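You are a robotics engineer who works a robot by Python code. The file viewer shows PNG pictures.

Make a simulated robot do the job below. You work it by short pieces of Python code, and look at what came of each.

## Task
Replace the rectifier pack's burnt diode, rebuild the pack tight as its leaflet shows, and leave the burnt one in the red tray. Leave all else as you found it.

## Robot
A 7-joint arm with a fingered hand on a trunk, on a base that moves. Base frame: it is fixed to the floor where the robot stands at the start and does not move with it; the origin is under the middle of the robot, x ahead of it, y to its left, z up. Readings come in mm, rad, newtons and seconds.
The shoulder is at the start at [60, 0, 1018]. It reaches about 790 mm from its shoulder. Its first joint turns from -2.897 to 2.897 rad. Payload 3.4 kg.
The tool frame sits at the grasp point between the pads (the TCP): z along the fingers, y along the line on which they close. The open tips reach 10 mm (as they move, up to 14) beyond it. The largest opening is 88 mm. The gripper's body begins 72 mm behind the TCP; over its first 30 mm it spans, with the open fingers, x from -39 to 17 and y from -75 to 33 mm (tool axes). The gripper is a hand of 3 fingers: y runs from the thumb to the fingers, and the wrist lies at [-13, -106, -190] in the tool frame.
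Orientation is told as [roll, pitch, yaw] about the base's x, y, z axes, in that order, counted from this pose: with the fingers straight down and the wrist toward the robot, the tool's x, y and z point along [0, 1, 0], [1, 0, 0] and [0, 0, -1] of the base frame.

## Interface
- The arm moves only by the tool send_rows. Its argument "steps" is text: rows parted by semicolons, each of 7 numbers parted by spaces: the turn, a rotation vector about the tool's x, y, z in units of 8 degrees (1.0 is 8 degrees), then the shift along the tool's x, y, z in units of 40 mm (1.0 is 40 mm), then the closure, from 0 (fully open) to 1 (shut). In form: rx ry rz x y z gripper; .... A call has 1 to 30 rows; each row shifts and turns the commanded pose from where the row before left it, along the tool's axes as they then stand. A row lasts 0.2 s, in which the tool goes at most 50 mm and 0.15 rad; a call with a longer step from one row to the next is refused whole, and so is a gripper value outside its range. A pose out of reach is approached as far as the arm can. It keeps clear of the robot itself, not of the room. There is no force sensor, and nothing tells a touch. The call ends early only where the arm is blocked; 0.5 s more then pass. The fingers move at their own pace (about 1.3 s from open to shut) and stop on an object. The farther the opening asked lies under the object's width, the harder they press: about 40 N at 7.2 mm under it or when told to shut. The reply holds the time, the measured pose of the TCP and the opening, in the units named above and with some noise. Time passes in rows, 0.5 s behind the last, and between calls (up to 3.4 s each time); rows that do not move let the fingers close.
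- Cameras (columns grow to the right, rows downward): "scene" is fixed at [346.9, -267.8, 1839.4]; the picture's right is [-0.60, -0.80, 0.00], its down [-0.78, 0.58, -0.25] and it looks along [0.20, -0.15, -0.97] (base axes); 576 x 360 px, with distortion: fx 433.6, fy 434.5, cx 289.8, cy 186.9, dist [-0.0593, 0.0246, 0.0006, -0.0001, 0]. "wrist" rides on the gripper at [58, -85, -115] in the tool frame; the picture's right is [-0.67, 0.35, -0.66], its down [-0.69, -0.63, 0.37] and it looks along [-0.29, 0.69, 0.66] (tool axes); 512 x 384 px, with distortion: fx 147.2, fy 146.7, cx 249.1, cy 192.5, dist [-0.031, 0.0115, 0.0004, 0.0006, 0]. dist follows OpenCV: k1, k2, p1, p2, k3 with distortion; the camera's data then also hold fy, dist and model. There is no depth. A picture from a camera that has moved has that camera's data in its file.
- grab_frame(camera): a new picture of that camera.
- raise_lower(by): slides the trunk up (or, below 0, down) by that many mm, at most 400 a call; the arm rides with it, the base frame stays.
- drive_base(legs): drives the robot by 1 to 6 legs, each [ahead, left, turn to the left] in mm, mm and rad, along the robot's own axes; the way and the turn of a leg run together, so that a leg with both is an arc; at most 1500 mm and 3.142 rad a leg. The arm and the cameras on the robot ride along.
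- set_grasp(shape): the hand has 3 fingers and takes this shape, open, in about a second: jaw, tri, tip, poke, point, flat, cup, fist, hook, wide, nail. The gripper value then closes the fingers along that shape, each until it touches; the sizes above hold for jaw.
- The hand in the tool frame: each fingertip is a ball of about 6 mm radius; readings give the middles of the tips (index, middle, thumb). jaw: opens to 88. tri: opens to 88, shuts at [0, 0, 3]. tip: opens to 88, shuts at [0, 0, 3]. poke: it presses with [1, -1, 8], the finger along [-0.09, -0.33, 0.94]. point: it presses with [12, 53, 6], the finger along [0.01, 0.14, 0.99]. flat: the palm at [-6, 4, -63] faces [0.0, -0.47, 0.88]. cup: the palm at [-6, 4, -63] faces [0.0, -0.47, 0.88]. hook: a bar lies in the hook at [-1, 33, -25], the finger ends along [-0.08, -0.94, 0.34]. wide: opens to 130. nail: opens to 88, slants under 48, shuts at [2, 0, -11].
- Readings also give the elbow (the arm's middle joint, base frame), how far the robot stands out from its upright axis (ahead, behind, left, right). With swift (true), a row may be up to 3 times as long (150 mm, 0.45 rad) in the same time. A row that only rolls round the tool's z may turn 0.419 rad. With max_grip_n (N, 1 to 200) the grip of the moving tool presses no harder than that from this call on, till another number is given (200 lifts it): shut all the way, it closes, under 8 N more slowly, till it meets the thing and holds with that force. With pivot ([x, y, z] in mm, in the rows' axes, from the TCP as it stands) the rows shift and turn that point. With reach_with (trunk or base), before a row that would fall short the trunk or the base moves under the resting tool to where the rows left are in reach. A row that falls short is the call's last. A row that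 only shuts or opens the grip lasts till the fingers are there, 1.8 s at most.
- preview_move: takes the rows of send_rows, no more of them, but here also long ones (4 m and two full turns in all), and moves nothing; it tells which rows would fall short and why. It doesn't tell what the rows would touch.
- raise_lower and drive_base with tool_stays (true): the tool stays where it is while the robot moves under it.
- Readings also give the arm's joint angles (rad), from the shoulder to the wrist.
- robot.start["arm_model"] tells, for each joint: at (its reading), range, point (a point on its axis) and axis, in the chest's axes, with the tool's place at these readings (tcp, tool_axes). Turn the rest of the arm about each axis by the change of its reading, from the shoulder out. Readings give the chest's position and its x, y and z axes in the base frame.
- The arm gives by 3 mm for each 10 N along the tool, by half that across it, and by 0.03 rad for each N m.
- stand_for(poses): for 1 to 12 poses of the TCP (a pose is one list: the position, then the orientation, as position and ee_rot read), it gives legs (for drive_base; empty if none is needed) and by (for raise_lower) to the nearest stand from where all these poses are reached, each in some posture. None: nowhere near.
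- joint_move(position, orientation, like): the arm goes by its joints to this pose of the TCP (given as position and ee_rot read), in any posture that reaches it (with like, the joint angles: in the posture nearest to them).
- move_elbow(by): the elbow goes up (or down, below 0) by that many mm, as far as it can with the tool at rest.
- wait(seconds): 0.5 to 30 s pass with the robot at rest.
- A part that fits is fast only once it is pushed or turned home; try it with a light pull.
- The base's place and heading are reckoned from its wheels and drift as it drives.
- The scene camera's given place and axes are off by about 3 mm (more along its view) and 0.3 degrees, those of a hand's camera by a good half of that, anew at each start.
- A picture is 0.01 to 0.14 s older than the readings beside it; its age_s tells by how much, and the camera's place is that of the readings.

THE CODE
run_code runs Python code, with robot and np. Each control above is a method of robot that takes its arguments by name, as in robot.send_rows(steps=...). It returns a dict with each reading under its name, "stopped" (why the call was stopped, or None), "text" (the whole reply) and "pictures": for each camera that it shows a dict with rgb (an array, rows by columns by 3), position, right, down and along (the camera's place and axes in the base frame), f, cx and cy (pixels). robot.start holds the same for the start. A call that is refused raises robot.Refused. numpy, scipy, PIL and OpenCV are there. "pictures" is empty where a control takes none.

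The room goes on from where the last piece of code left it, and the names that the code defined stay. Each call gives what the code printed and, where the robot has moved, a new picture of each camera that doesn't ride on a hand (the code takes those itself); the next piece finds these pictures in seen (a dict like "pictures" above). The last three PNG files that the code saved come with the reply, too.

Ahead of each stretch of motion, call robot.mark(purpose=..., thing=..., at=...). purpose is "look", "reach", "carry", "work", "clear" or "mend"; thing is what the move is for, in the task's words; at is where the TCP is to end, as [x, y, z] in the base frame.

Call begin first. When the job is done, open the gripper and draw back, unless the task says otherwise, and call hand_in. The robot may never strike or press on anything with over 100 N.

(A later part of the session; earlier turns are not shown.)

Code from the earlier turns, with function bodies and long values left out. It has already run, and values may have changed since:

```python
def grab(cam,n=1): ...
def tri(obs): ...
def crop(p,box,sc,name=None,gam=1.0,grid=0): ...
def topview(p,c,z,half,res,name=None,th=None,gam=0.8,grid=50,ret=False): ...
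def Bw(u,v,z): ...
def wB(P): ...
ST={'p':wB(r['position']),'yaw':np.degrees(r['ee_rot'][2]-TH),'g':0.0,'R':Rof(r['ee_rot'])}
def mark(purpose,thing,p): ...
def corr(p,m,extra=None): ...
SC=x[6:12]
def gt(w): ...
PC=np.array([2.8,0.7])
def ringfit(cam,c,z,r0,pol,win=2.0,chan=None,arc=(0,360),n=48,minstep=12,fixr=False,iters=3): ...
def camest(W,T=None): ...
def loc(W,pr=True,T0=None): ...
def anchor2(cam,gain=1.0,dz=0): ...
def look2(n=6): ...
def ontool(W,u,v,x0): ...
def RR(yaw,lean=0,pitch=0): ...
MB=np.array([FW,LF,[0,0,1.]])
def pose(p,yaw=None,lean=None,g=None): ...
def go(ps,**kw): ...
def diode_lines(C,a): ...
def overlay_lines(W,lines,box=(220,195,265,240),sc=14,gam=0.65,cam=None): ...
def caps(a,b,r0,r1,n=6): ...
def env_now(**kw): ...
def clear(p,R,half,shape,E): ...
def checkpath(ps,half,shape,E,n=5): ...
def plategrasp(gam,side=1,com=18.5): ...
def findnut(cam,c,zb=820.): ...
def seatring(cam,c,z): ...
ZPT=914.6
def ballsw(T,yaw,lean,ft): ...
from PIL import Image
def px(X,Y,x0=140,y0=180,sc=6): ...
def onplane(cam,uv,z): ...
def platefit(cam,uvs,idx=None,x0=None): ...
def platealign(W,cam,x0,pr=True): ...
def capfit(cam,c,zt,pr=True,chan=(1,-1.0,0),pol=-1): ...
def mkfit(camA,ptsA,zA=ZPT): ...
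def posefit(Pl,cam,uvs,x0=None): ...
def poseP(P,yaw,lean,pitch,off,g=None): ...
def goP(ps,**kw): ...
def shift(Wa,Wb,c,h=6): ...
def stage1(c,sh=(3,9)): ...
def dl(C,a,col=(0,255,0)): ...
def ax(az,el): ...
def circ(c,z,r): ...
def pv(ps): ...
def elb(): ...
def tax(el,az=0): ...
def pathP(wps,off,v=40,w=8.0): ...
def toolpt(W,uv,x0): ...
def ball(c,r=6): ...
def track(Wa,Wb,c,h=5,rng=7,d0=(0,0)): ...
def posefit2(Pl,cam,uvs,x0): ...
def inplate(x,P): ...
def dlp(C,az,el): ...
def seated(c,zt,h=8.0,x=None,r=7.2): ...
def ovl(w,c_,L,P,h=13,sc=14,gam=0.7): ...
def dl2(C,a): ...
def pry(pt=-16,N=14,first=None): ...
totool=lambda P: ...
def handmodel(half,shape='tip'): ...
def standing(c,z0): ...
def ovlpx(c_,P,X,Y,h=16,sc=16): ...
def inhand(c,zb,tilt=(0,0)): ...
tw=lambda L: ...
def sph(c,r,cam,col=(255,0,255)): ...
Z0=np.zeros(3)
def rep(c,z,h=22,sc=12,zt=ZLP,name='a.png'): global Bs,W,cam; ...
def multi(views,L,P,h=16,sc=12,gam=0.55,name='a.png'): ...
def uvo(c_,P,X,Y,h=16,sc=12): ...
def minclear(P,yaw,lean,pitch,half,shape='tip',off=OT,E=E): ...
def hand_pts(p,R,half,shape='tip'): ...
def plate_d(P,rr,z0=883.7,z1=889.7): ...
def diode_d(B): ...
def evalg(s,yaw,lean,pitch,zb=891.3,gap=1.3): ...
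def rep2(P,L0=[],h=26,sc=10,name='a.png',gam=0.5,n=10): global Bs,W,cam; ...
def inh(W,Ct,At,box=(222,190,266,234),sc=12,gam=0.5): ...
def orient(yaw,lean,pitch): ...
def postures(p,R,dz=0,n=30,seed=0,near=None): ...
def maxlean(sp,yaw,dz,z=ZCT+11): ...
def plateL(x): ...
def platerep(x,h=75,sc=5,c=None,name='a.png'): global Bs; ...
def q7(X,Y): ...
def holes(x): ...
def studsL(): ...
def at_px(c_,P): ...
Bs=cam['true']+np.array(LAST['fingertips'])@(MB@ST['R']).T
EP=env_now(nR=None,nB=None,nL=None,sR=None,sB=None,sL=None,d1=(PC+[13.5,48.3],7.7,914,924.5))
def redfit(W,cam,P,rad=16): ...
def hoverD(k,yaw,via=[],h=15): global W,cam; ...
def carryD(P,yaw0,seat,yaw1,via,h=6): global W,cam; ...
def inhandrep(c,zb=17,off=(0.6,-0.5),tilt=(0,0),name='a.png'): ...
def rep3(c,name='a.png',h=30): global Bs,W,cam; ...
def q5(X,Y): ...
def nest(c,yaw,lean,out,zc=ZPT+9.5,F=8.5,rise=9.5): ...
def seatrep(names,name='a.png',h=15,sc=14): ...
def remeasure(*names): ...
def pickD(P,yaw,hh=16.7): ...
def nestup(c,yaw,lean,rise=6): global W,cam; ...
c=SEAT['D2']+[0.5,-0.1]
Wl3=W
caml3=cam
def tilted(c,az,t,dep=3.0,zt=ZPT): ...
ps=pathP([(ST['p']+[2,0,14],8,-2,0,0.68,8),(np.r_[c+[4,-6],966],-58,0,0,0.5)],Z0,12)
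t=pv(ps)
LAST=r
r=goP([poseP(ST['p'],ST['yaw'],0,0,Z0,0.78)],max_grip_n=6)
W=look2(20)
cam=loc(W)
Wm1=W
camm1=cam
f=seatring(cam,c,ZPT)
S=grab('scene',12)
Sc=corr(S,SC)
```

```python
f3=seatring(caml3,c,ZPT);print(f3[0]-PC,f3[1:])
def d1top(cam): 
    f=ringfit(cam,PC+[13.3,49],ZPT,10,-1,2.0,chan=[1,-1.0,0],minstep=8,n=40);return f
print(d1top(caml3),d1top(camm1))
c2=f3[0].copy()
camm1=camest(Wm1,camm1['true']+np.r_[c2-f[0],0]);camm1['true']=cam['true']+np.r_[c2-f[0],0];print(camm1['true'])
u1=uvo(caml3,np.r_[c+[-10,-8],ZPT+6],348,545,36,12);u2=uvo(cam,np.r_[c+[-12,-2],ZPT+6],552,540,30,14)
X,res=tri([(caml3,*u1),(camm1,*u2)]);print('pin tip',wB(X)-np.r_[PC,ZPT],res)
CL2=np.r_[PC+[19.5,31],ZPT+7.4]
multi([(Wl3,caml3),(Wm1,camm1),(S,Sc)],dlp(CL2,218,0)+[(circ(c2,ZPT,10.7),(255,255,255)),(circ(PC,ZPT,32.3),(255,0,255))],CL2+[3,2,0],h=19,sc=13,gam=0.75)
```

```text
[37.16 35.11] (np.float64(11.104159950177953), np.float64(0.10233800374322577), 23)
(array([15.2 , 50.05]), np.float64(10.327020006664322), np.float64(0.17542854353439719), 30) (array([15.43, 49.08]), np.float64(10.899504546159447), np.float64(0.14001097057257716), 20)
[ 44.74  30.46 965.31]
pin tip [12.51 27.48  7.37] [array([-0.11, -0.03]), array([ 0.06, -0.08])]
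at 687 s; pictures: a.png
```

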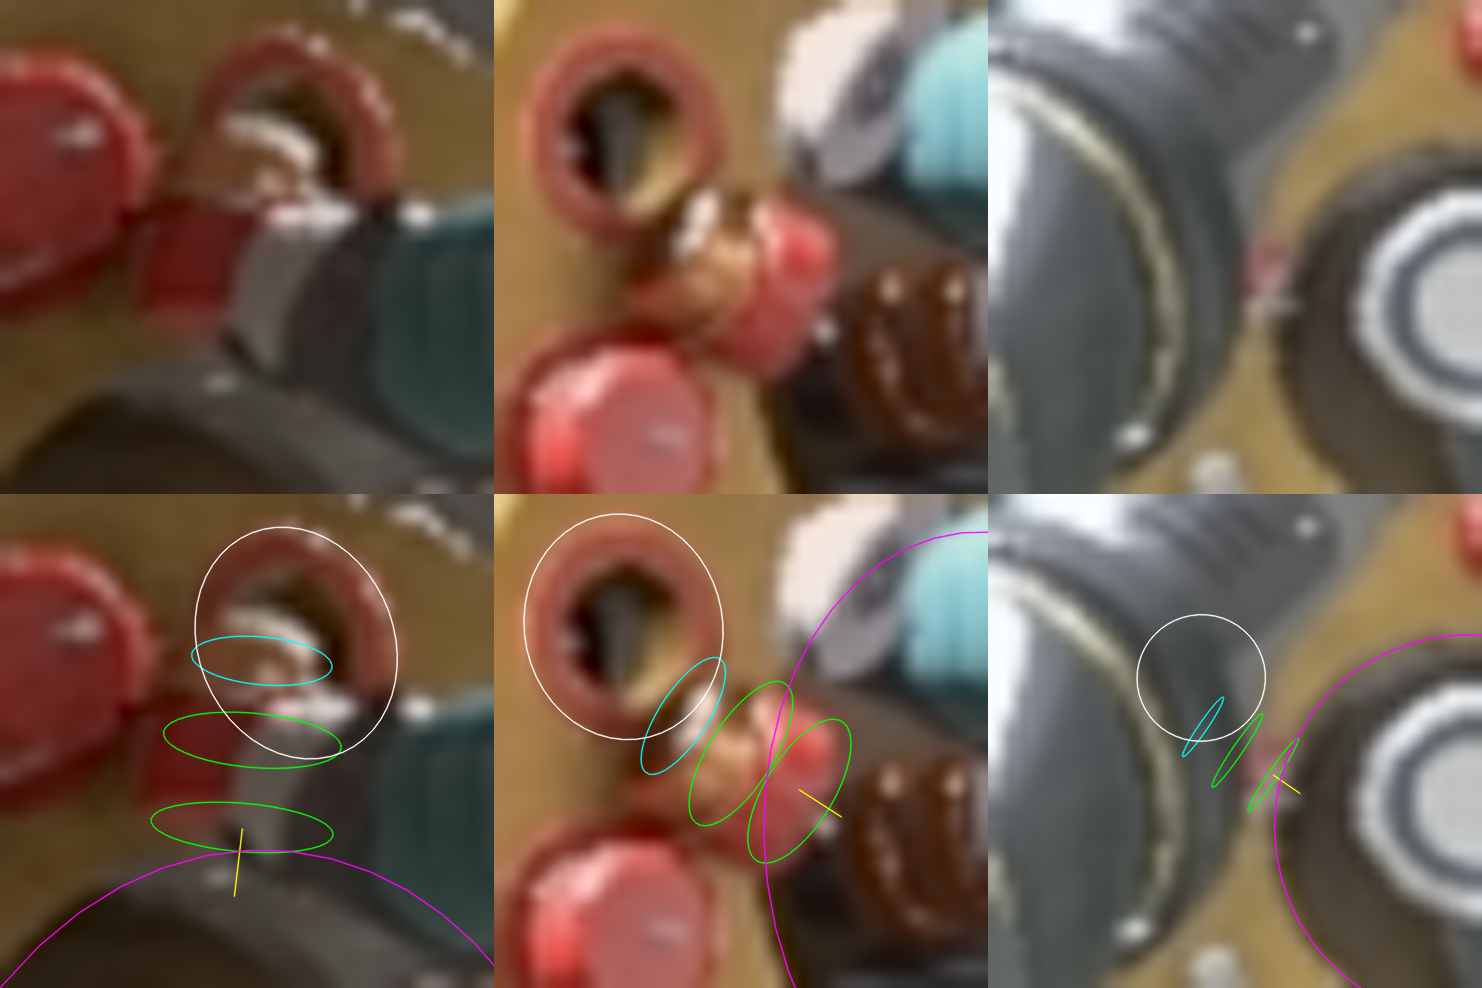

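```python
CL2=np.r_[PC+[19.5,32.4],ZPT+7.4];AZ2=215
D1c=PC+[12.5,48.9]
multi([(Wl3,caml3),(Wm1,camm1)],dlp(CL2,AZ2,0)+seated(D1c,ZPT,9.5),CL2+[0,6,0],h=24,sc=11,gam=0.75)
EQ=dict(EP);EQ['d1']=(D1c,7.2,914,924.2);EQ['p1']=(D1c,1,914,929)
TB=np.r_[PC+[5.5,36.3],ZPT+7.6]
for yaw in(-25,-20,-15,-10,-5):
    for lean in(0,8,14,20):
        y=(MB@RR(yaw,lean))[:,1]
        print(yaw,lean,minclear(TB+16.5*y,yaw,lean,0,16.5,off=(0.3,0,3),E=EQ)[1],minclear(TB+16.5*y,yaw,lean,0,13,off=(0.3,0,3),E=EQ)[1][:2])
```

```text
-25 0 [(('middle', 'studB'), -1.9), (('thumb', 'd1'), 1.4), (('thumb', 'studL'), 1.7)] [(('middle', 'studB'), -1.9), (('thumb', 'd1'), 1.2)]
-25 8 [(('middle', 'studB'), -2.0), (('thumb', 'd1'), 0.9), (('thumb', 'studL'), 1.9)] [(('middle', 'studB'), -2.0), (('thumb', 'd1'), 0.8)]
-25 14 [(('middle', 'studB'), -1.5), (('thumb', 'd1'), 0.6), (('thumb', 'studL'), 2.6)] [(('middle', 'studB'), -1.5), (('thumb', 'd1'), 0.4)]
-25 20 [(('middle', 'studB'), -0.5), (('thumb', 'd1'), 0.3), (('thumb', 'studL'), 3.7)] [(('middle', 'studB'), -0.5), (('thumb', 'd1'), -0.1)]
-20 0 [(('middle', 'studB'), -3.4), (('thumb', 'd1'), 1.4), (('thumb', 'studL'), 1.7)] [(('middle', 'studB'), -3.4), (('thumb', 'd1'), 1.0)]
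-20 8 [(('middle', 'studB'), -2.0), (('thumb', 'd1'), 1.1), (('thumb', 'studL'), 1.4)] [(('middle', 'studB'), -2.0), (('thumb', 'd1'), 0.6)]
-20 14 [(('middle', 'studB'), -0.4), (('thumb', 'd1'), 0.7), (('thumb', 'studL'), 1.7)] [(('middle', 'studB'), -0.4), (('thumb', 'd1'), 0.3)]
-20 20 [(('thumb', 'd1'), 0.4), (('middle', 'studB'), 1.6), (('thumb', 'studL'), 2.5)] [(('thumb', 'd1'), -0.1), (('middle', 'studB'), 1.6)]
-15 0 [(('middle', 'studB'), -3.3), (('thumb', 'd1'), 1.4), (('thumb', 'studL'), 1.8)] [(('middle', 'studB'), -3.3), (('thumb', 'd1'), 0.9)]
-15 8 [(('middle', 'studB'), -0.4), (('thumb', 'studL'), 1.0), (('thumb', 'd1'), 1.2)] [(('middle', 'studB'), -0.4), (('thumb', 'd1'), 0.4)]
-15 14 [(('thumb', 'd1'), 0.9), (('thumb', 'studL'), 0.9), (('middle', 'studB'), 2.0)] [(('thumb', 'd1'), 0.1), (('middle', 'studB'), 2.0)]
-15 20 [(('thumb', 'd1'), 0.6), (('thumb', 'studL'), 1.4), (('middle', 'studB'), 4.6)] [(('thumb', 'd1'), -0.2), (('thumb', 'studL'), 4.0)]
-10 0 [(('middle', 'studB'), -1.4), (('thumb', 'd1'), 1.4), (('thumb', 'studL'), 2.1)] [(('middle', 'studB'), -1.4), (('thumb', 'd1'), 0.7)]
-10 8 [(('thumb', 'studL'), 0.7), (('thumb', 'd1'), 1.3), (('middle', 'studB'), 2.4)] [(('thumb', 'd1'), 0.2), (('middle', 'studB'), 2.4)]
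-10 14 [(('thumb', 'studL'), 0.2), (('thumb', 'd1'), 1.0), (('middle', 'studB'), 5.2)] [(('thumb', 'd1'), -0.1), (('thumb', 'studL'), 2.9)]
-10 20 [(('thumb', 'studL'), 0.3), (('thumb', 'd1'), 0.7), (('thumb', 'p1'), 6.2)] [(('thumb', 'd1'), -0.4), (('thumb', 'studL'), 2.9)]
-5 0 [(('thumb', 'd1'), 1.4), (('middle', 'studB'), 1.8), (('thumb', 'studL'), 2.4)] [(('thumb', 'd1'), 0.4), (('middle', 'studB'), 1.8)]
-5 8 [(('thumb', 'studL'), 0.6), (('thumb', 'd1'), 1.4), (('middle', 'studB'), 5.8)] [(('thumb', 'd1'), 0.1), (('thumb', 'studL'), 3.1)]
-5 14 [(('thumb', 'studL'), -0.3), (('thumb', 'd1'), 1.2), (('thumb', 'p1'), 7.1)] [(('thumb', 'd1'), -0.2), (('thumb', 'studL'), 2.2)]
-5 20 [(('thumb', 'studL'), -0.6), (('thumb', 'd1'), 0.9), (('thumb', 'p1'), 6.6)] [(('thumb', 'd1'), -0.6), (('thumb', 'studL'), 1.8)]
at 687 s; pictures: a.png
```

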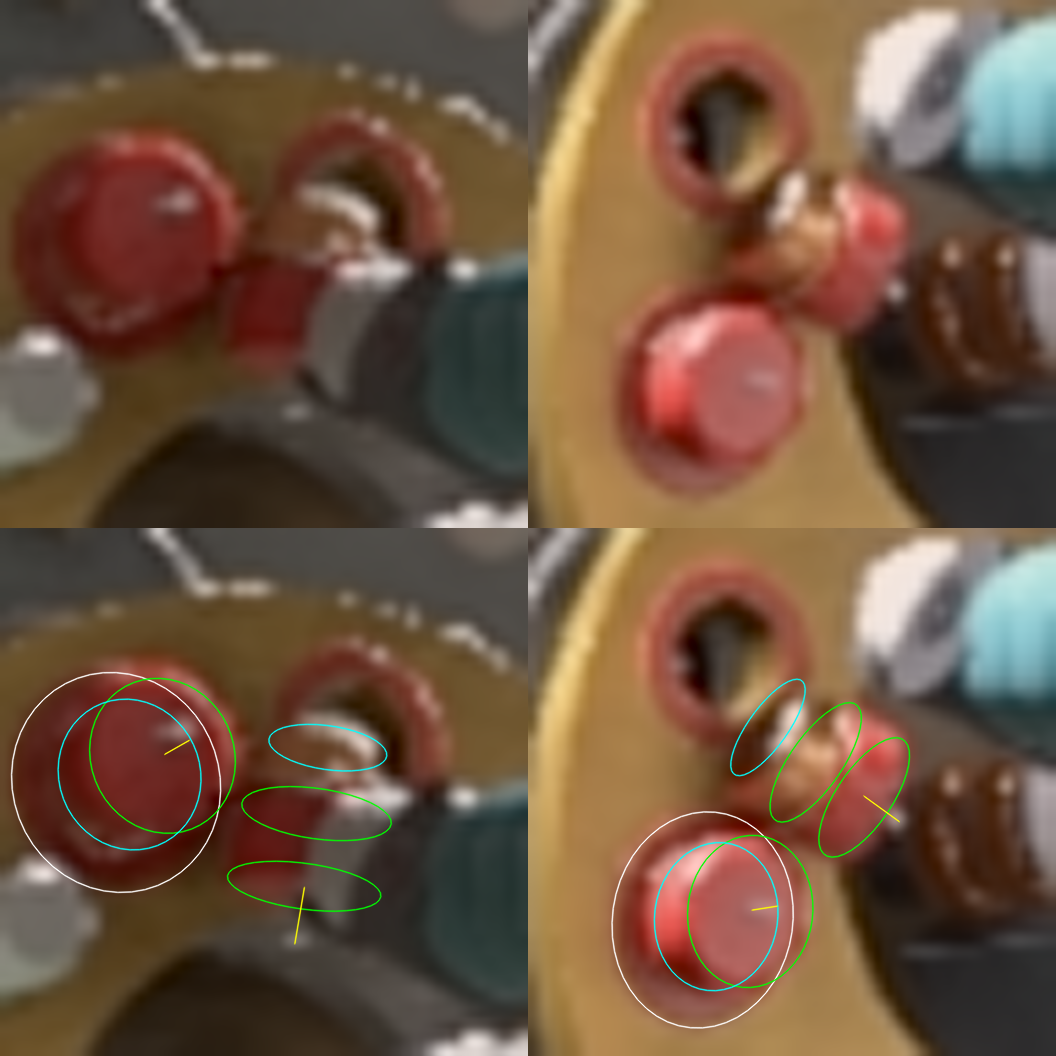

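```python
ST['p']=camm1['true'].copy()
YD,LD_=-16,14
ydir=(MB@RR(YD,LD_))[:,1]
PM=TB+16.5*ydir;print(PM-np.r_[PC,ZPT])
OTm=np.array([0.0,-0.3,2.7])
ps=pathP([(PM+[2,2,34],-26,10,0,0.755),(PM+[0,0,13],YD,LD_,0,0.755,8)],OTm,10)
checkpath(ps,16.5,'tip',EQ);t=pv(ps);assert t.startswith('every'),t
r=goP(ps);print(r['fingertips'])
def rep4(L0,P,h=26,sc=11):
    global W,cam,Bs
    W=look2(14);cam=loc(W)
    f=seatring(cam,c2,ZPT)
    if f: print('seat off',f[0]-c2,f[1:])
    Bs=cam['true']+np.array(LAST['fingertips'])@(MB@ST['R']).T;print(Bs[[2,0]]-np.r_[PC,ZPT])
    L=L0+seated(D1c,ZPT,9.5)+[(circ(c2,ZPT,10.7),(255,255,255))]+sph(Bs[0],6,cam)+sph(Bs[2],6,cam)
    Image.fromarray(np.hstack([ovl(W,cam,[],P,h=h,sc=sc,gam=0.75),ovl(W,cam,L,P,h=h,sc=sc,gam=0.75)])).save('a.png')
rep4(dlp(CL2,AZ2,0),CL2+[0,3,4])
```

```text
[21.36 31.75  7.6 ]
  clearance [(('thumb', 'studL'), 5.2, 7), (('thumb', 'd1'), 7.0, 7), (('thumb', 'p1'), 8.6, 7), (('index', 'studB'), 10.6, 7), (('middle', 'studB'), 11.9, 7)]
t 689.1 TCP [ 25.4   31.05 938.4 ] cmd [ 24.63  33.   937.82] yaw -15.9 cmd -16.0 tilt [-0.245, -0.003] w 22.3 q [1.559, -0.953, 1.452, 2.094, 0.864, 0.684, -0.222] trunk [-490.0, 100.0] 
[[0.0, 15.8, 3.0], [-8.5, -3.4, -40.0], [0.2, -16.3, 2.0]]
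  loc [ 24.73  33.56 938.78] vs cmd [0.1  0.56 0.96] vs est [-0.64  1.42  0.  ] [(np.float64(9.55), 29), (np.float64(14.71), 29)]
seat off [ 0.18 -0.81] (np.float64(11.340379264425145), np.float64(0.17896578591916068), 25)
[[ 6.18 37.07 22.19]
 [36.92 27.81 21.27]]
at 689 s; pictures: scene, a.png
```

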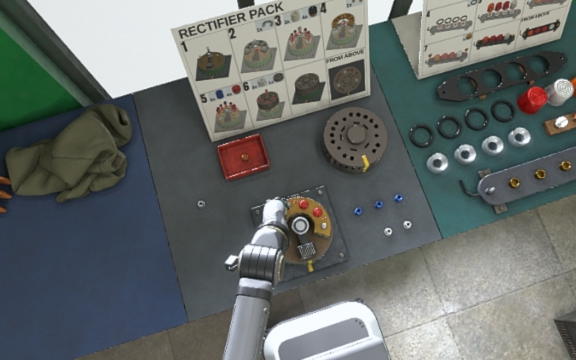

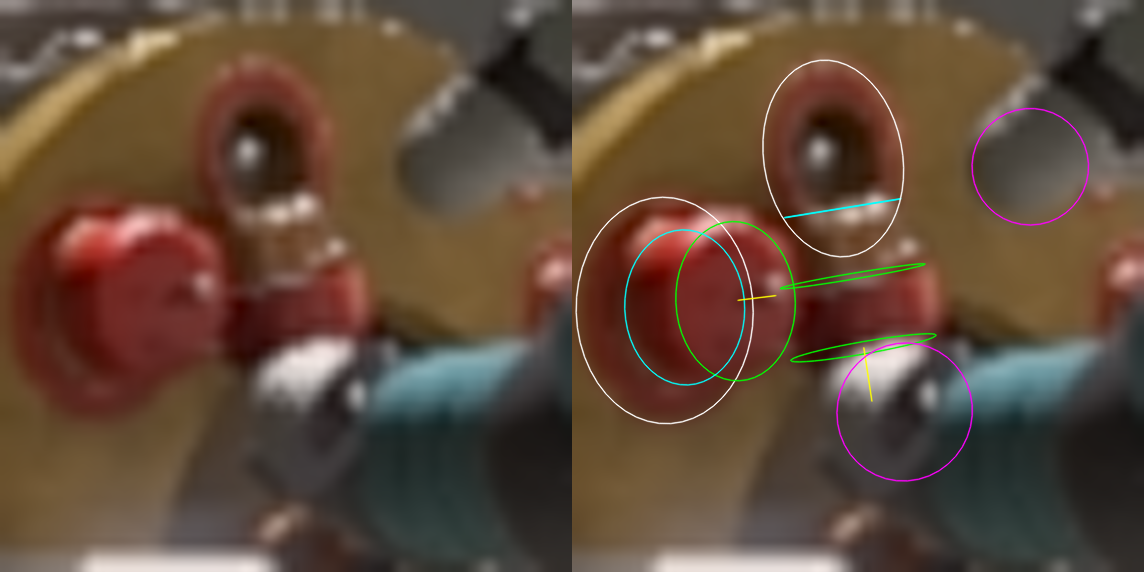

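```python
Pn=ST['p']+MB@ST['R']@OTm
d=np.array([-0.8,-0.8,-13.8])
r=goP(pathP([(Pn+[d[0],d[1],-5],YD,LD_,0,None,3),(Pn+d,YD,LD_,0,None,2)],OTm,3));print(r['fingertips'])
rep4(dlp(CL2,AZ2,0),CL2+[0,3,0])
```

```text
t 690.8 TCP [ 23.87  29.68 926.5 ] cmd [ 23.83  32.2  924.02] yaw -15.9 cmd -16.0 tilt [-0.245, -0.005] w 22.5 q [1.566, -0.949, 1.485, 2.115, 0.881, 0.646, -0.225] trunk [-490.0, 100.0] 
[[0.0, 15.8, 3.0], [-8.5, -3.4, -40.0], [0.2, -16.3, 2.0]]
  loc [ 24.1   31.28 926.23] vs cmd [ 0.27 -0.92  2.21] vs est [0.41 0.36 0.  ] [(np.float64(9.38), 25), (np.float64(14.66), 26)]
seat off [-0.09 -2.05] (np.float64(11.679107330149229), np.float64(0.13320422667401566), 17)
[[ 5.56 34.79  9.64]
 [36.29 25.52  8.72]]
at 691 s; pictures: scene, a.png
```

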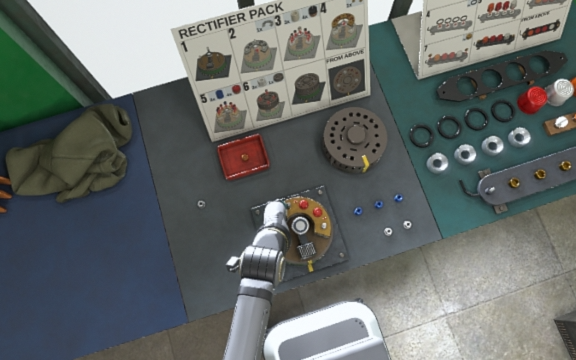

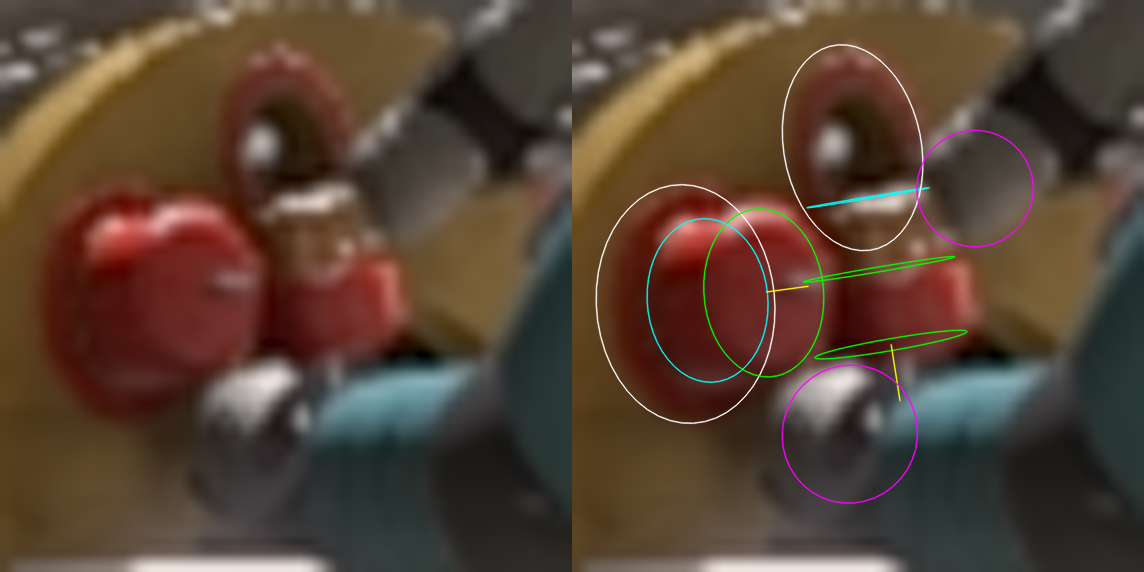

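```python
Wm2=W;camm2=cam
Pn=ST['p']+MB@ST['R']@OTm+[0.3,0,-0.8]
r=goP([poseP(Pn,YD,LD_,0,OTm,0.755),poseP(Pn,YD,LD_,0,OTm,0.79),poseP(Pn,YD,LD_,0,OTm,0.81),poseP(Pn,YD,LD_,0,OTm,0.83),poseP(Pn,YD,LD_,0,OTm,gt(7))],max_grip_n=3);print(r['fingertips'],r['width'])
rep4(dlp(CL2,AZ2,0),CL2+[0,3,0])
```

```text
t 691.9 TCP [ 24.9   30.67 926.3 ] cmd [ 24.13  32.2  923.22] yaw -15.9 cmd -16.0 tilt [-0.244, -0.007] w 17.7 q [1.567, -0.949, 1.489, 2.114, 0.883, 0.639, -0.225] trunk [-490.0, 100.0] 
[[0.4, 12.5, 3.4], [-6.5, -3.4, -44.1], [-0.2, -11.6, 0.1]] 17.7
  loc [ 25.26  32.43 926.8 ] vs cmd [1.13 0.23 3.58] vs est [0.42 1.58 0.  ] [(np.float64(9.47), 30), (np.float64(14.64), 30)]
[[11.25 34.72 12.15]
 [34.36 27.86  8.81]]
at 692 s; pictures: scene, a.png
```

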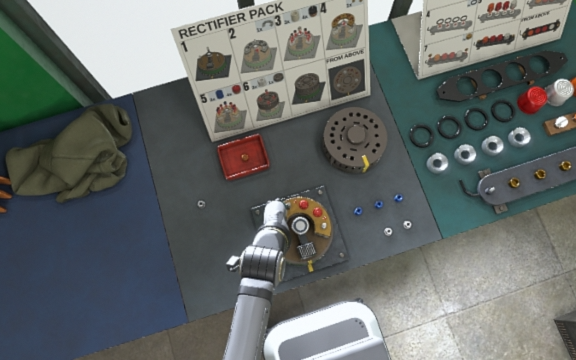

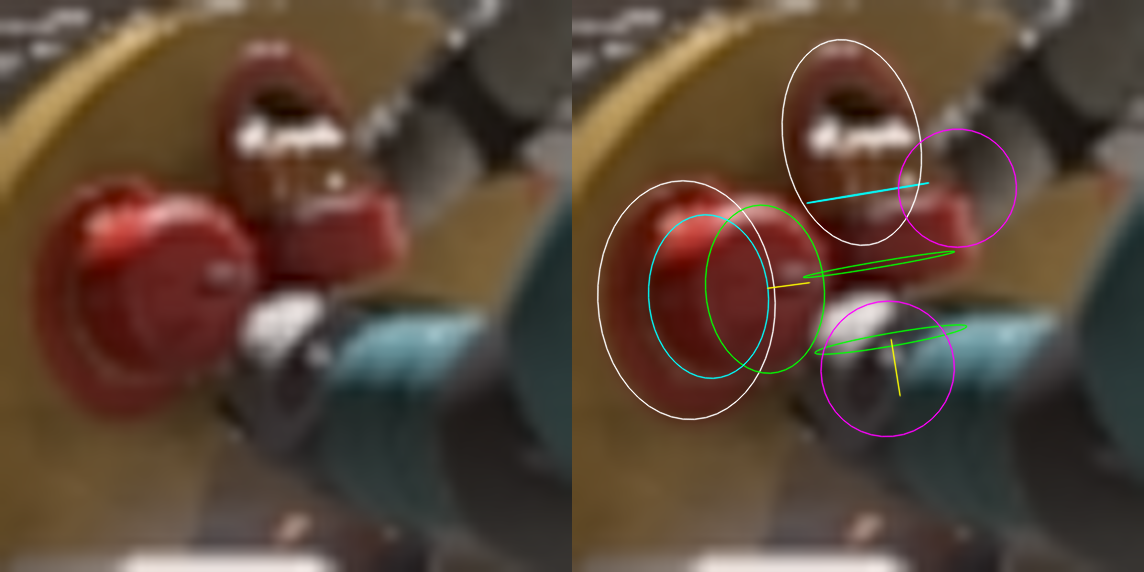

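```python
Wm3=W;camm3=cam
Pn=ST['p']+MB@ST['R']@OTm
YA=-74
PA=np.r_[PC+[29.6,40.3],ZPT+7.8]
ps=[poseP(Pn+[0,0,2.2],YD,LD_,0,OTm,0.84),poseP(Pn+[0,0,2.5],YD,LD_,0,OTm,0.75)]
r=goP(ps)
ps=pathP([(Pn+[0,0,12],YD,LD_,0,0.75,4),(Pn+[3,4,24],-30,10,0,0.75),(PA+[0,0,22],YA,2,0,0.765)],OTm,8)
checkpath(ps,17,'tip',EQ);t=pv(ps);assert t.startswith('every'),t
r=goP(ps);print(r['fingertips'])
CL3=np.r_[PC+[24.7,36.1],ZPT+7.4];AZ3=218
rep4(dlp(CL3,AZ3,0),CL3+[0,3,4]);Wm4=W;camm4=cam
multi([(Wm3,camm3),(Wm4,camm4)],dlp(CL3,AZ3,0)+seated(D1c,ZPT,9.5)+[(circ(c2,ZPT,10.7),(255,255,255))],CL3+[0,4,0],h=24,sc=11,gam=0.75,name='b.png')
```

```text
t 693.3 TCP [ 23.32  30.33 926.5 ] cmd [ 24.13  32.2  925.72] yaw -15.8 cmd -16.0 tilt [-0.245, -0.002] w 25.7 q [1.566, -0.948, 1.485, 2.114, 0.878, 0.648, -0.225] trunk [-490.0, 100.0] 
  clearance [(('thumb', 'studL'), 1.3, 0), (('thumb', 'd1'), 2.2, 0), (('middle', 'studB'), 2.6, 0), (('index', 'studB'), 6.9, 8), (('thumb', 'p1'), 7.4, 0)]
t 696.3 TCP [ 33.34  38.99 946.3 ] cmd [ 32.57  40.74 947.1 ] yaw -74.2 cmd -74.0 tilt [-0.038, -0.002] w 21.3 q [1.789, -1.213, 1.466, 1.73, 0.658, 1.246, 0.967] trunk [-490.0, 100.0] 
[[0.4, 17.0, 3.2], [-8.5, -3.2, -39.8], [-0.1, -16.9, 2.5]]
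no ring
  loc [ 33.61  39.31 946.7 ] vs cmd [ 1.04 -1.42 -0.4 ] vs est [0. 0. 0.] []
seat off [ 0.57 -1.05] (np.float64(10.943543891789853), np.float64(0.15457973388592627), 29)
[[25.97 54.81 29.61]
 [35.77 22.35 28.89]]
at 696 s; pictures: scene, a.png, b.png
```

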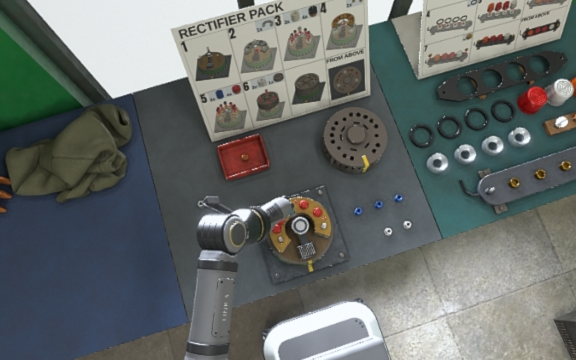

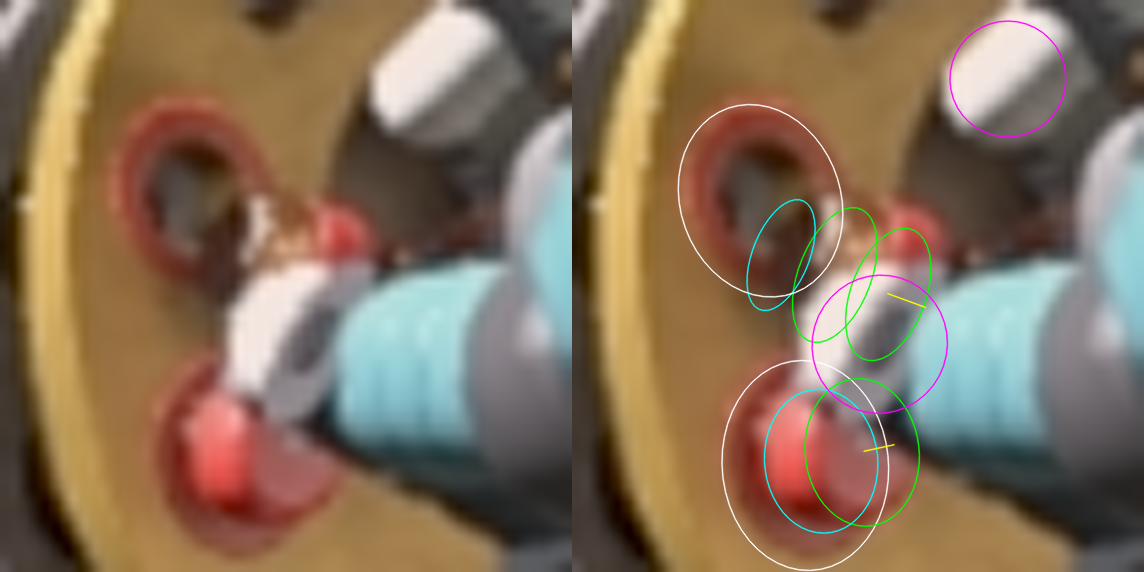

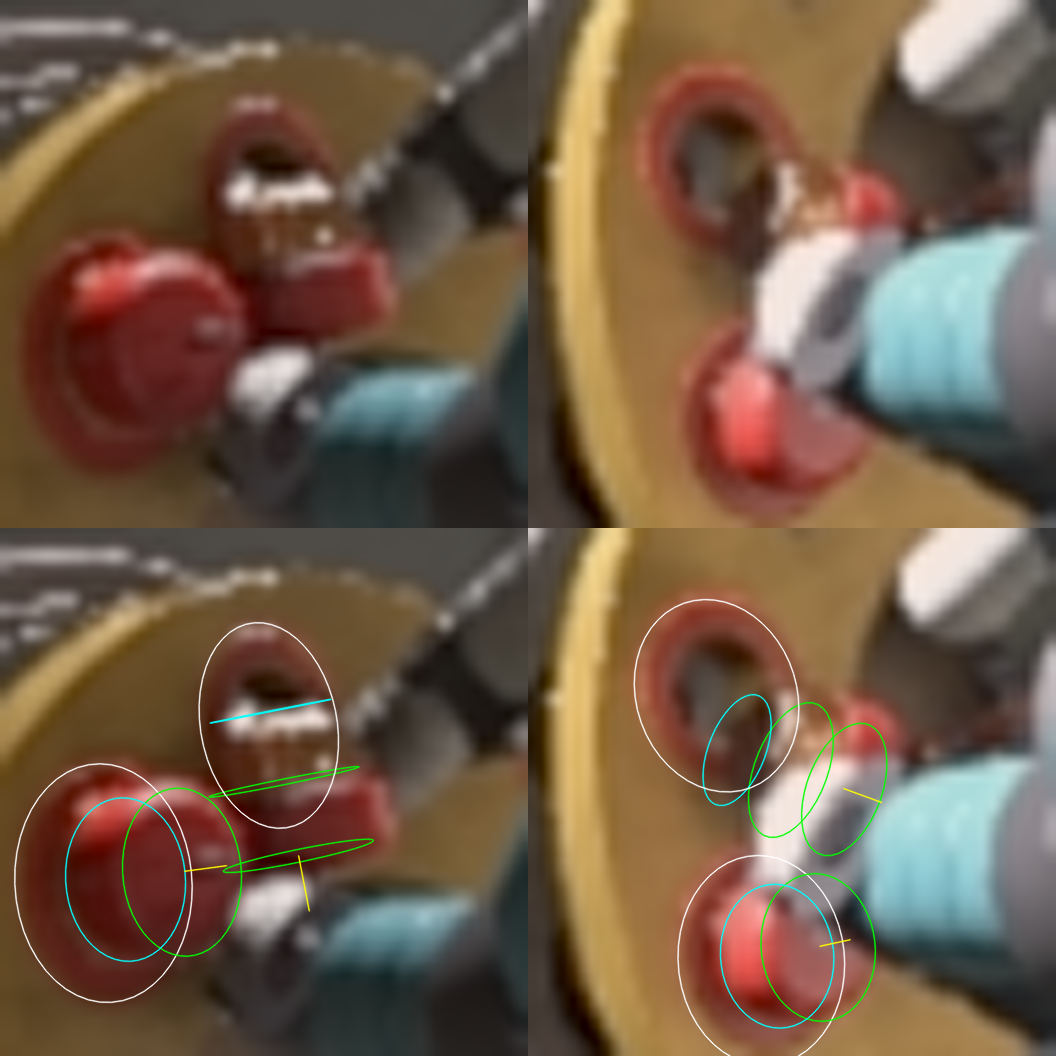

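```python
def locseat(W,T0=None):
    T=np.array(W['est'] if T0 is None else T0,float)
    for it in range(2):
        cm=camest(W,T);f=seatring(cm,c2,ZPT);T[:2]-=f[0]-c2
    cm=camest(W,T);cm['true']=T;print('locseat',T,T-W['cmd'],f[1:]);return cm
camm4=locseat(Wm4);cam=camm4
def LL(C,az,el=0): return dlp(C,az,el)+seated(D1c,ZPT,9.5)[:2]+[(circ(c2,ZPT,10.7),(255,255,255))]
C_=np.r_[PC+[25.0,34.0],ZPT+7.4]
multi([(Wm3,camm3),(Wm4,camm4)],LL(C_,212),C_+[2,2,0],h=18,sc=15,gam=0.75,name='b.png')
```

```text
locseat [ 33.04  40.38 946.7 ] [ 0.46 -0.36 -0.4 ] (np.float64(10.942352108892097), np.float64(0.11528270050798639), 29)
at 696 s; pictures: b.png
```

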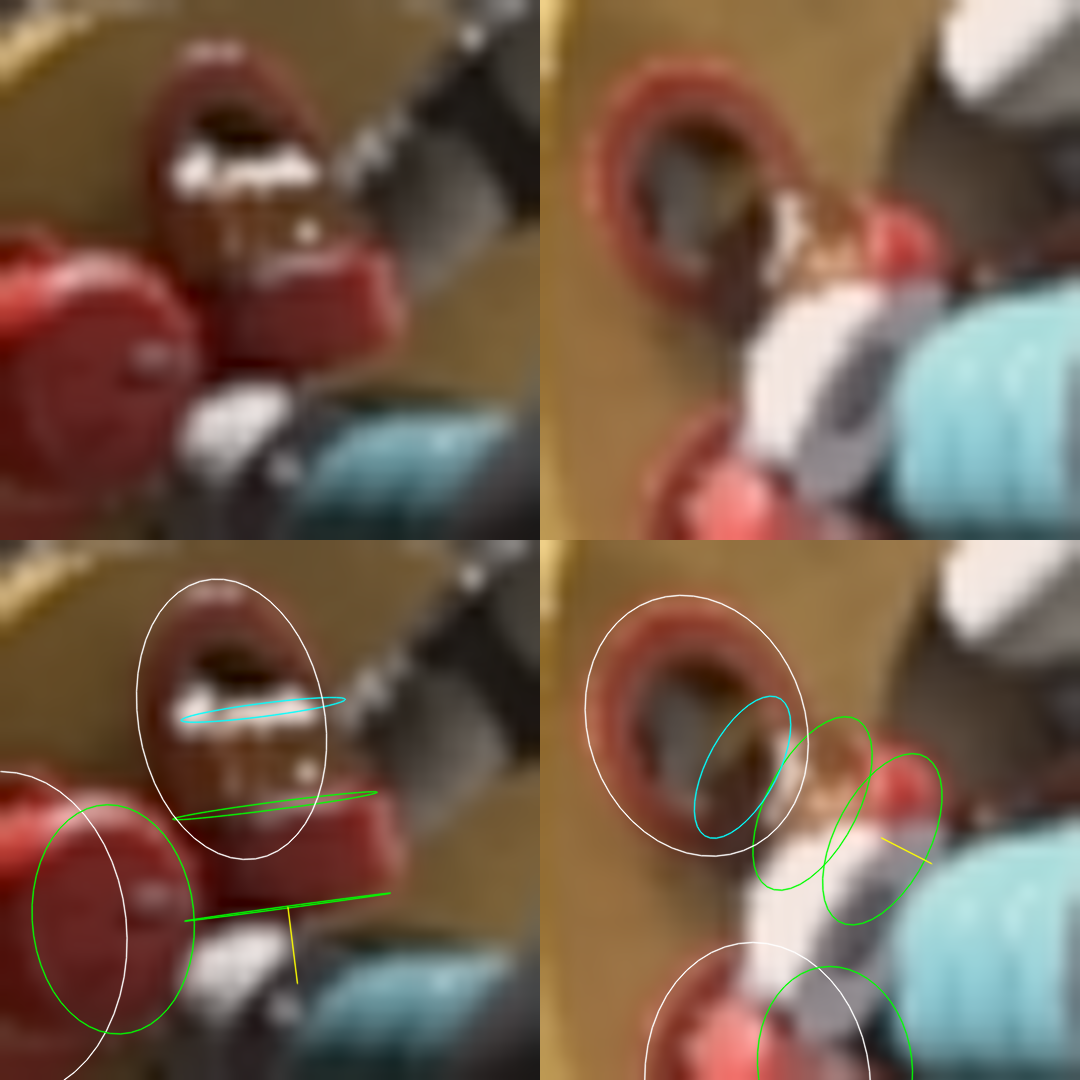

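```python
CL3=np.r_[PC+[24.7,34.0],ZPT+7.4];AZ3=215
T0=np.r_[PC+[26.2,50.9],ZPT+8.2]
for yaw in(-68,-74,-80):
    for lean in(-12,-6,0):
      for pitch in (0,-5):
        y=(MB@RR(yaw,lean,pitch))[:,1]
        print(yaw,lean,pitch,minclear(T0+14.6*y,yaw,lean,pitch,14.6,off=(0.3,0,3),E=EQ)[1])
```

```text
-68 -12 0 [(('thumb', 'd1'), -0.1), (('index', 'studB'), 0.9), (('thumb', 'p1'), 4.2)]
-68 -12 -5 [(('thumb', 'd1'), -0.2), (('index', 'studB'), 3.5), (('thumb', 'p1'), 4.3)]
-68 -6 0 [(('index', 'studB'), -0.6), (('thumb', 'd1'), 0.2), (('thumb', 'p1'), 5.2)]
-68 -6 -5 [(('thumb', 'd1'), 0.2), (('index', 'studB'), 2.1), (('thumb', 'p1'), 5.2)]
-68 0 0 [(('index', 'studB'), -1.6), (('thumb', 'd1'), 0.5), (('thumb', 'p1'), 6.1)]
-68 0 -5 [(('thumb', 'd1'), 0.5), (('index', 'studB'), 1.2), (('thumb', 'p1'), 6.1)]
-74 -12 0 [(('thumb', 'd1'), 0.0), (('middle', 'bearing'), 2.3), (('index', 'studB'), 3.9)]
-74 -12 -5 [(('thumb', 'd1'), -0.0), (('thumb', 'p1'), 4.9), (('middle', 'bearing'), 5.0)]
-74 -6 0 [(('thumb', 'd1'), 0.3), (('index', 'studB'), 1.7), (('middle', 'bearing'), 5.1)]
-74 -6 -5 [(('thumb', 'd1'), 0.3), (('index', 'studB'), 4.1), (('thumb', 'p1'), 5.7)]
-74 0 0 [(('index', 'studB'), -0.3), (('thumb', 'd1'), 0.7), (('thumb', 'p1'), 6.4)]
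-74 0 -5 [(('thumb', 'd1'), 0.6), (('index', 'studB'), 2.4), (('thumb', 'p1'), 6.4)]
-80 -12 0 [(('thumb', 'd1'), 0.2), (('middle', 'bearing'), 0.6), (('thumb', 'p1'), 5.1)]
-80 -12 -5 [(('thumb', 'd1'), 0.2), (('middle', 'bearing'), 4.1), (('thumb', 'p1'), 5.4)]
-80 -6 0 [(('thumb', 'd1'), 0.5), (('middle', 'bearing'), 2.8), (('index', 'studB'), 5.0)]
-80 -6 -5 [(('thumb', 'd1'), 0.5), (('thumb', 'p1'), 6.1), (('middle', 'bearing'), 6.2)]
-80 0 0 [(('thumb', 'd1'), 0.8), (('index', 'studB'), 2.5), (('middle', 'bearing'), 5.1)]
-80 0 -5 [(('thumb', 'd1'), 0.8), (('index', 'studB'), 4.7), (('thumb', 'p1'), 6.7)]
at 696 s; pictures: none, as the robot has not moved
```

```python
ST['p']=camm4['true'].copy()
LA,PAi=-4,-3
y=(MB@RR(YA,LA,PAi))[:,1];T0=np.r_[PC+[26.3,51.0],ZPT+8.0];PA=T0+14.7*y;print(PA-np.r_[PC,ZPT])
OTm=np.array([0.15,0,2.85])
r=goP([poseP(ST['p'],YA,2,0,Z0,0.80)]);print(r['fingertips'])
r=goP(pathP([(PA+[0,0,9],YA,LA,PAi,None)],OTm,3.5));print(r['fingertips'])
def rep5(L0,P,h=22,sc=12):
    global W,cam,Bs
    W=look2(14)
    try: cam=locseat(W)
    except Exception as e: print('no seat');cam=camest(W,W['cmd']);cam['true']=W['cmd']
    print('est-cmd',W['est']-W['cmd'])
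    Bs=cam['true']+np.array(LAST['fingertips'])@(MB@ST['R']).T;print(Bs[[2,0]]-np.r_[PC,ZPT])
    L=L0+sph(Bs[0],6,cam)+sph(Bs[2],6,cam)
    Image.fromarray(np.hstack([ovl(W,cam,[],P,h=h,sc=sc,gam=0.85),ovl(W,cam,L,P,h=h,sc=sc,gam=0.85)])).save('a.png')
rep5(LL(CL3,AZ3),CL3+[3,4,3])
```

```text
[30.29 36.87  8.77]
t 697.1 TCP [ 33.31  39.08 946.3 ] cmd [ 33.04  40.38 946.7 ] yaw -74.1 cmd -74.0 tilt [-0.038, -0.002] w 18.2 q [1.789, -1.213, 1.466, 1.73, 0.658, 1.246, 0.967] trunk [-490.0, 100.0] 
[[0.2, 11.5, 1.7], [-7.6, -2.9, -41.7], [-0.2, -13.8, 1.8]]
t 698.5 TCP [ 31.95  36.6  936.4 ] cmd [ 32.72  37.62 935.2 ] yaw -74.3 cmd -74.0 tilt [0.067, -0.051] w 20.4 q [1.695, -1.192, 1.492, 1.852, 0.634, 1.082, 1.061] trunk [-490.0, 100.0] 
[[-0.4, 15.3, 3.1], [-7.9, -2.4, -39.7], [0.3, -16.5, 2.5]]
locseat [ 32.15  38.89 936.18] [-0.57  1.27  0.99] (np.float64(10.831994140083003), np.float64(0.10752363846212809), 25)
est-cmd [-1.17 -0.3   0.99]
[[25.36 54.05 18.25]
 [33.38 23.28 19.26]]
at 698 s; pictures: scene, a.png
```

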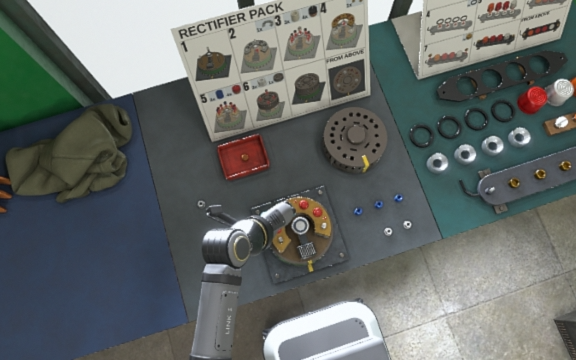

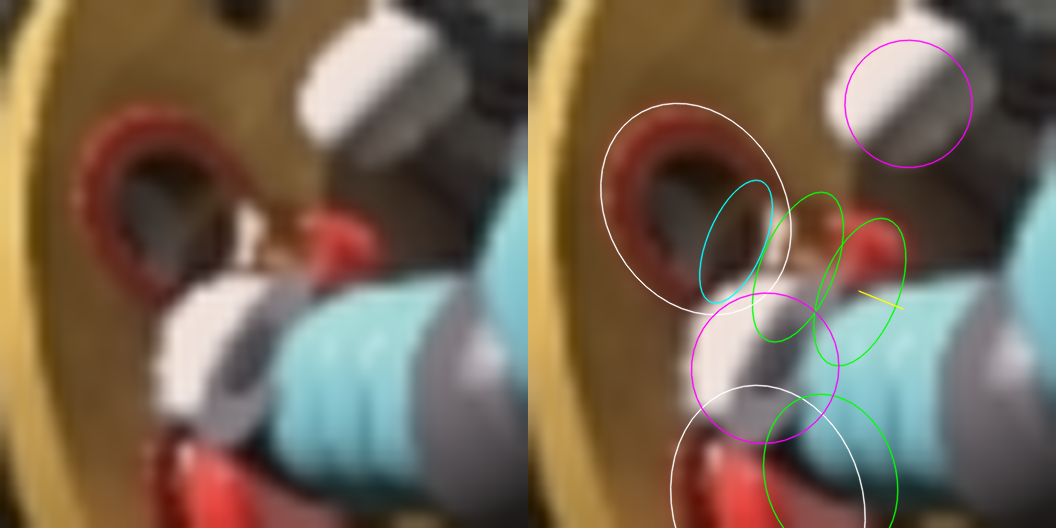

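```python
Pn=ST['p']+MB@ST['R']@OTm
d=np.array([0.75,-1.35,-10.2])
r=goP(pathP([(Pn+[d[0],d[1],-4],YA,LA,PAi,None,2.5),(Pn+d,YA,LA,PAi,None,2)],OTm,3));print(r['fingertips'])
rep5(LL(CL3,AZ3),CL3+[3,4,0]);Wm5=W;camm5=cam
```

```text
t 699.9 TCP [ 32.39  36.54 926.4 ] cmd [ 33.47  36.27 925.  ] yaw -74.2 cmd -74.0 tilt [0.071, -0.051] w 20.5 q [1.7, -1.201, 1.513, 1.862, 0.646, 1.059, 1.065] trunk [-490.0, 100.0] 
[[-0.4, 15.3, 3.1], [-7.9, -2.4, -39.7], [0.3, -16.5, 2.5]]
locseat [ 33.51  36.82 926.16] [0.04 0.55 1.17] (np.float64(11.205278516873413), np.float64(0.1029086370542478), 24)
est-cmd [-0.85 -0.28  1.17]
[[26.72 51.98  8.23]
 [34.74 21.22  9.25]]
at 700 s; pictures: scene, a.png
```

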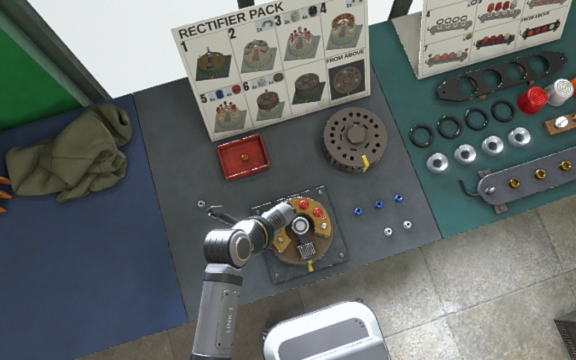

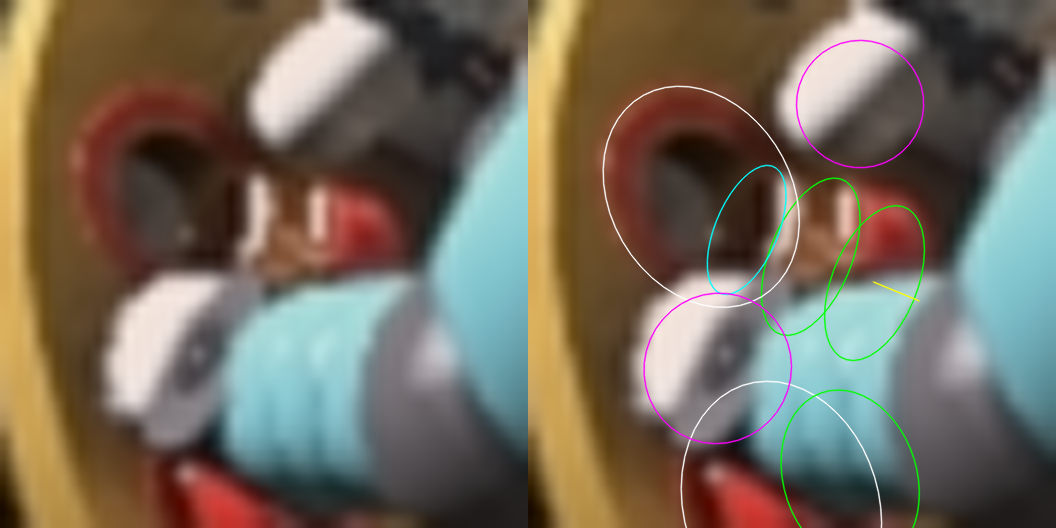

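```python
Pn=ST['p']+MB@ST['R']@OTm+[-1.2,-0.4,-0.6]
r=goP([poseP(Pn,YA,LA,PAi,OTm,0.80),poseP(Pn,YA,LA,PAi,OTm,0.84),poseP(Pn,YA,LA,PAi,OTm,0.85),poseP(Pn,YA,LA,PAi,OTm,gt(7))],max_grip_n=5);print(r['fingertips'],r['width'])
rep5(LL(CL3,AZ3),CL3+[3,4,0]);Wm6=W;camm6=cam
```

```text
t 701.3 TCP [ 31.96  35.02 926.4 ] cmd [ 32.27  35.87 924.4 ] yaw -74.2 cmd -74.0 tilt [0.07, -0.049] w 13.9 q [1.698, -1.201, 1.513, 1.868, 0.648, 1.056, 1.063] trunk [-490.0, 100.0] 
[[1.5, 8.4, 2.1], [-6.9, -3.5, -47.0], [1.2, -10.4, 2.5]] 13.9
no seat
est-cmd [-0.19 -0.68  1.58]
[[28.   45.42  6.85]
 [33.36 27.45  8.25]]
at 701 s; pictures: scene, a.png
```

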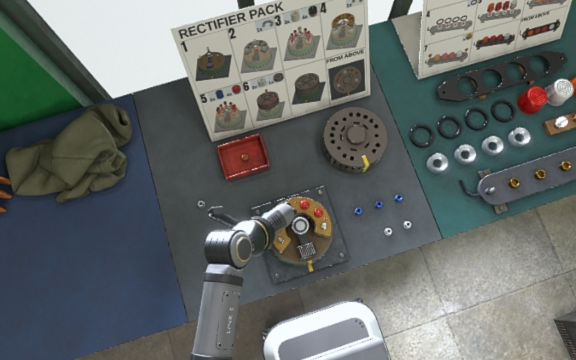

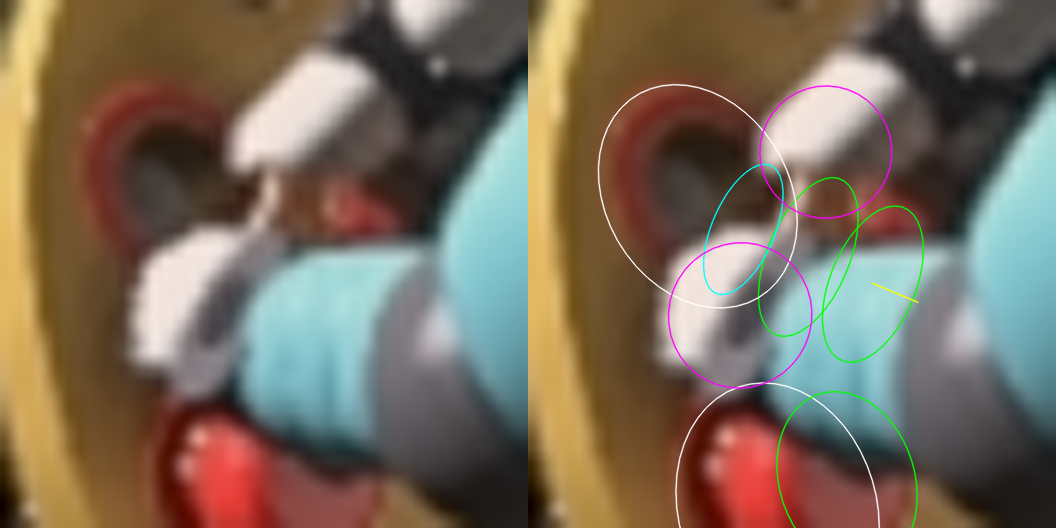

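```python
Pn=ST['p']+MB@ST['R']@OTm
r=goP(pathP([(Pn+[1.0,0.7,3],YA,LA,PAi,None),(Pn+[5,3.5,5.5],YA,LA,PAi,None)],OTm,1.8));print(r['fingertips'],r['width'])
W=look2(14);Wm7=W;print(W['est']-W['cmd'])
bx=(222,196,262,236)
S=grab('scene',12);Sc=corr(S,SC)
Image.fromarray(np.hstack([crop(w,bx,13,gam=0.8) for w in(Wm6,Wm7)]+[topview(Sc,Bw(*c2,0),ZPT+10,39,0.15,grid=10)])).save('a.png')
```

```text
t 703.1 TCP [ 36.85  38.93 930.  ] cmd [ 37.27  39.37 929.9 ] yaw -74.2 cmd -74.0 tilt [0.068, -0.05] w 10.8 q [1.712, -1.199, 1.511, 1.834, 0.641, 1.077, 1.072] trunk [-490.0, 100.0] 
[[1.5, 8.4, 2.1], [-7.9, -2.6, -44.6], [1.2, -10.4, 2.5]] 10.8
[-0.11 -0.72  0.44]
at 703 s; pictures: scene, a.png
```

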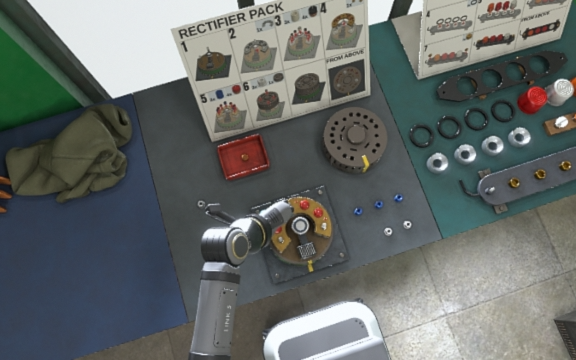

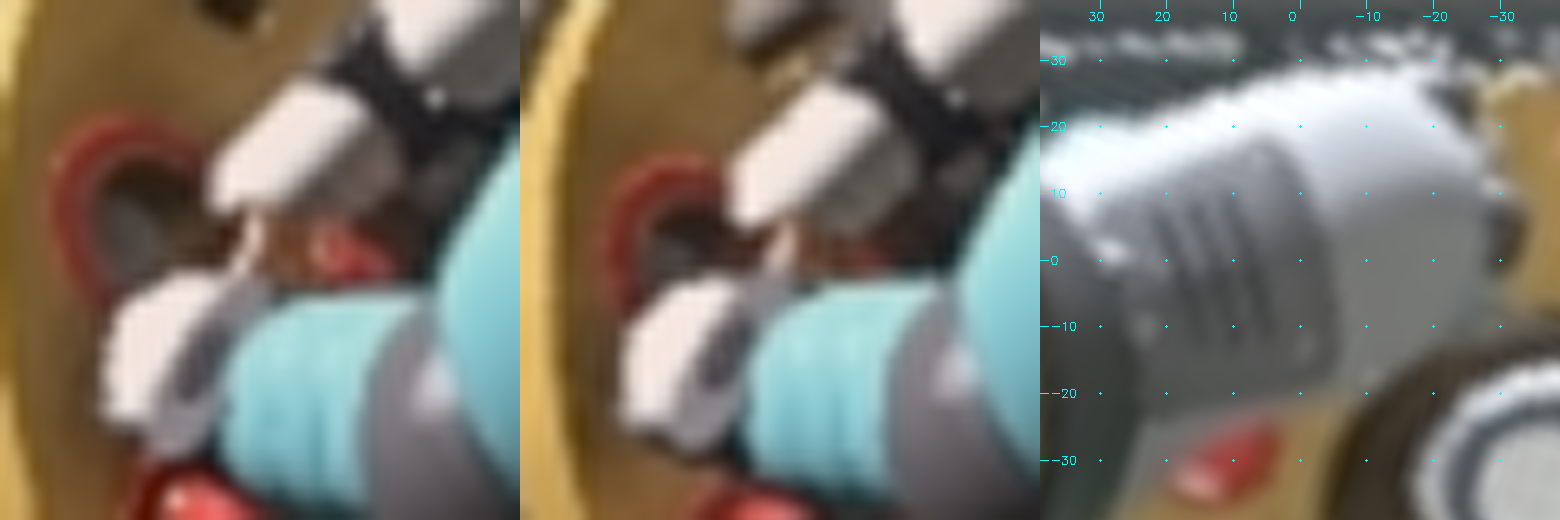

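```python
W=look2(30);Wm7=W
bx=(228,200,258,230)
cands=[((-7.5,-1,2.3),(4,0)),((-8.5,-2.5,2.8),(0,-10)),((-7.0,-1.5,4.0),(-8,-5))]
Image.fromarray(np.hstack([overlay_lines(W,[],bx,13,0.6)]+[inh(W,np.array(c_),tax(*a),bx,13,0.6) for c_,a in cands])).save('a.png')
```

```text
at 703 s; pictures: a.png
```

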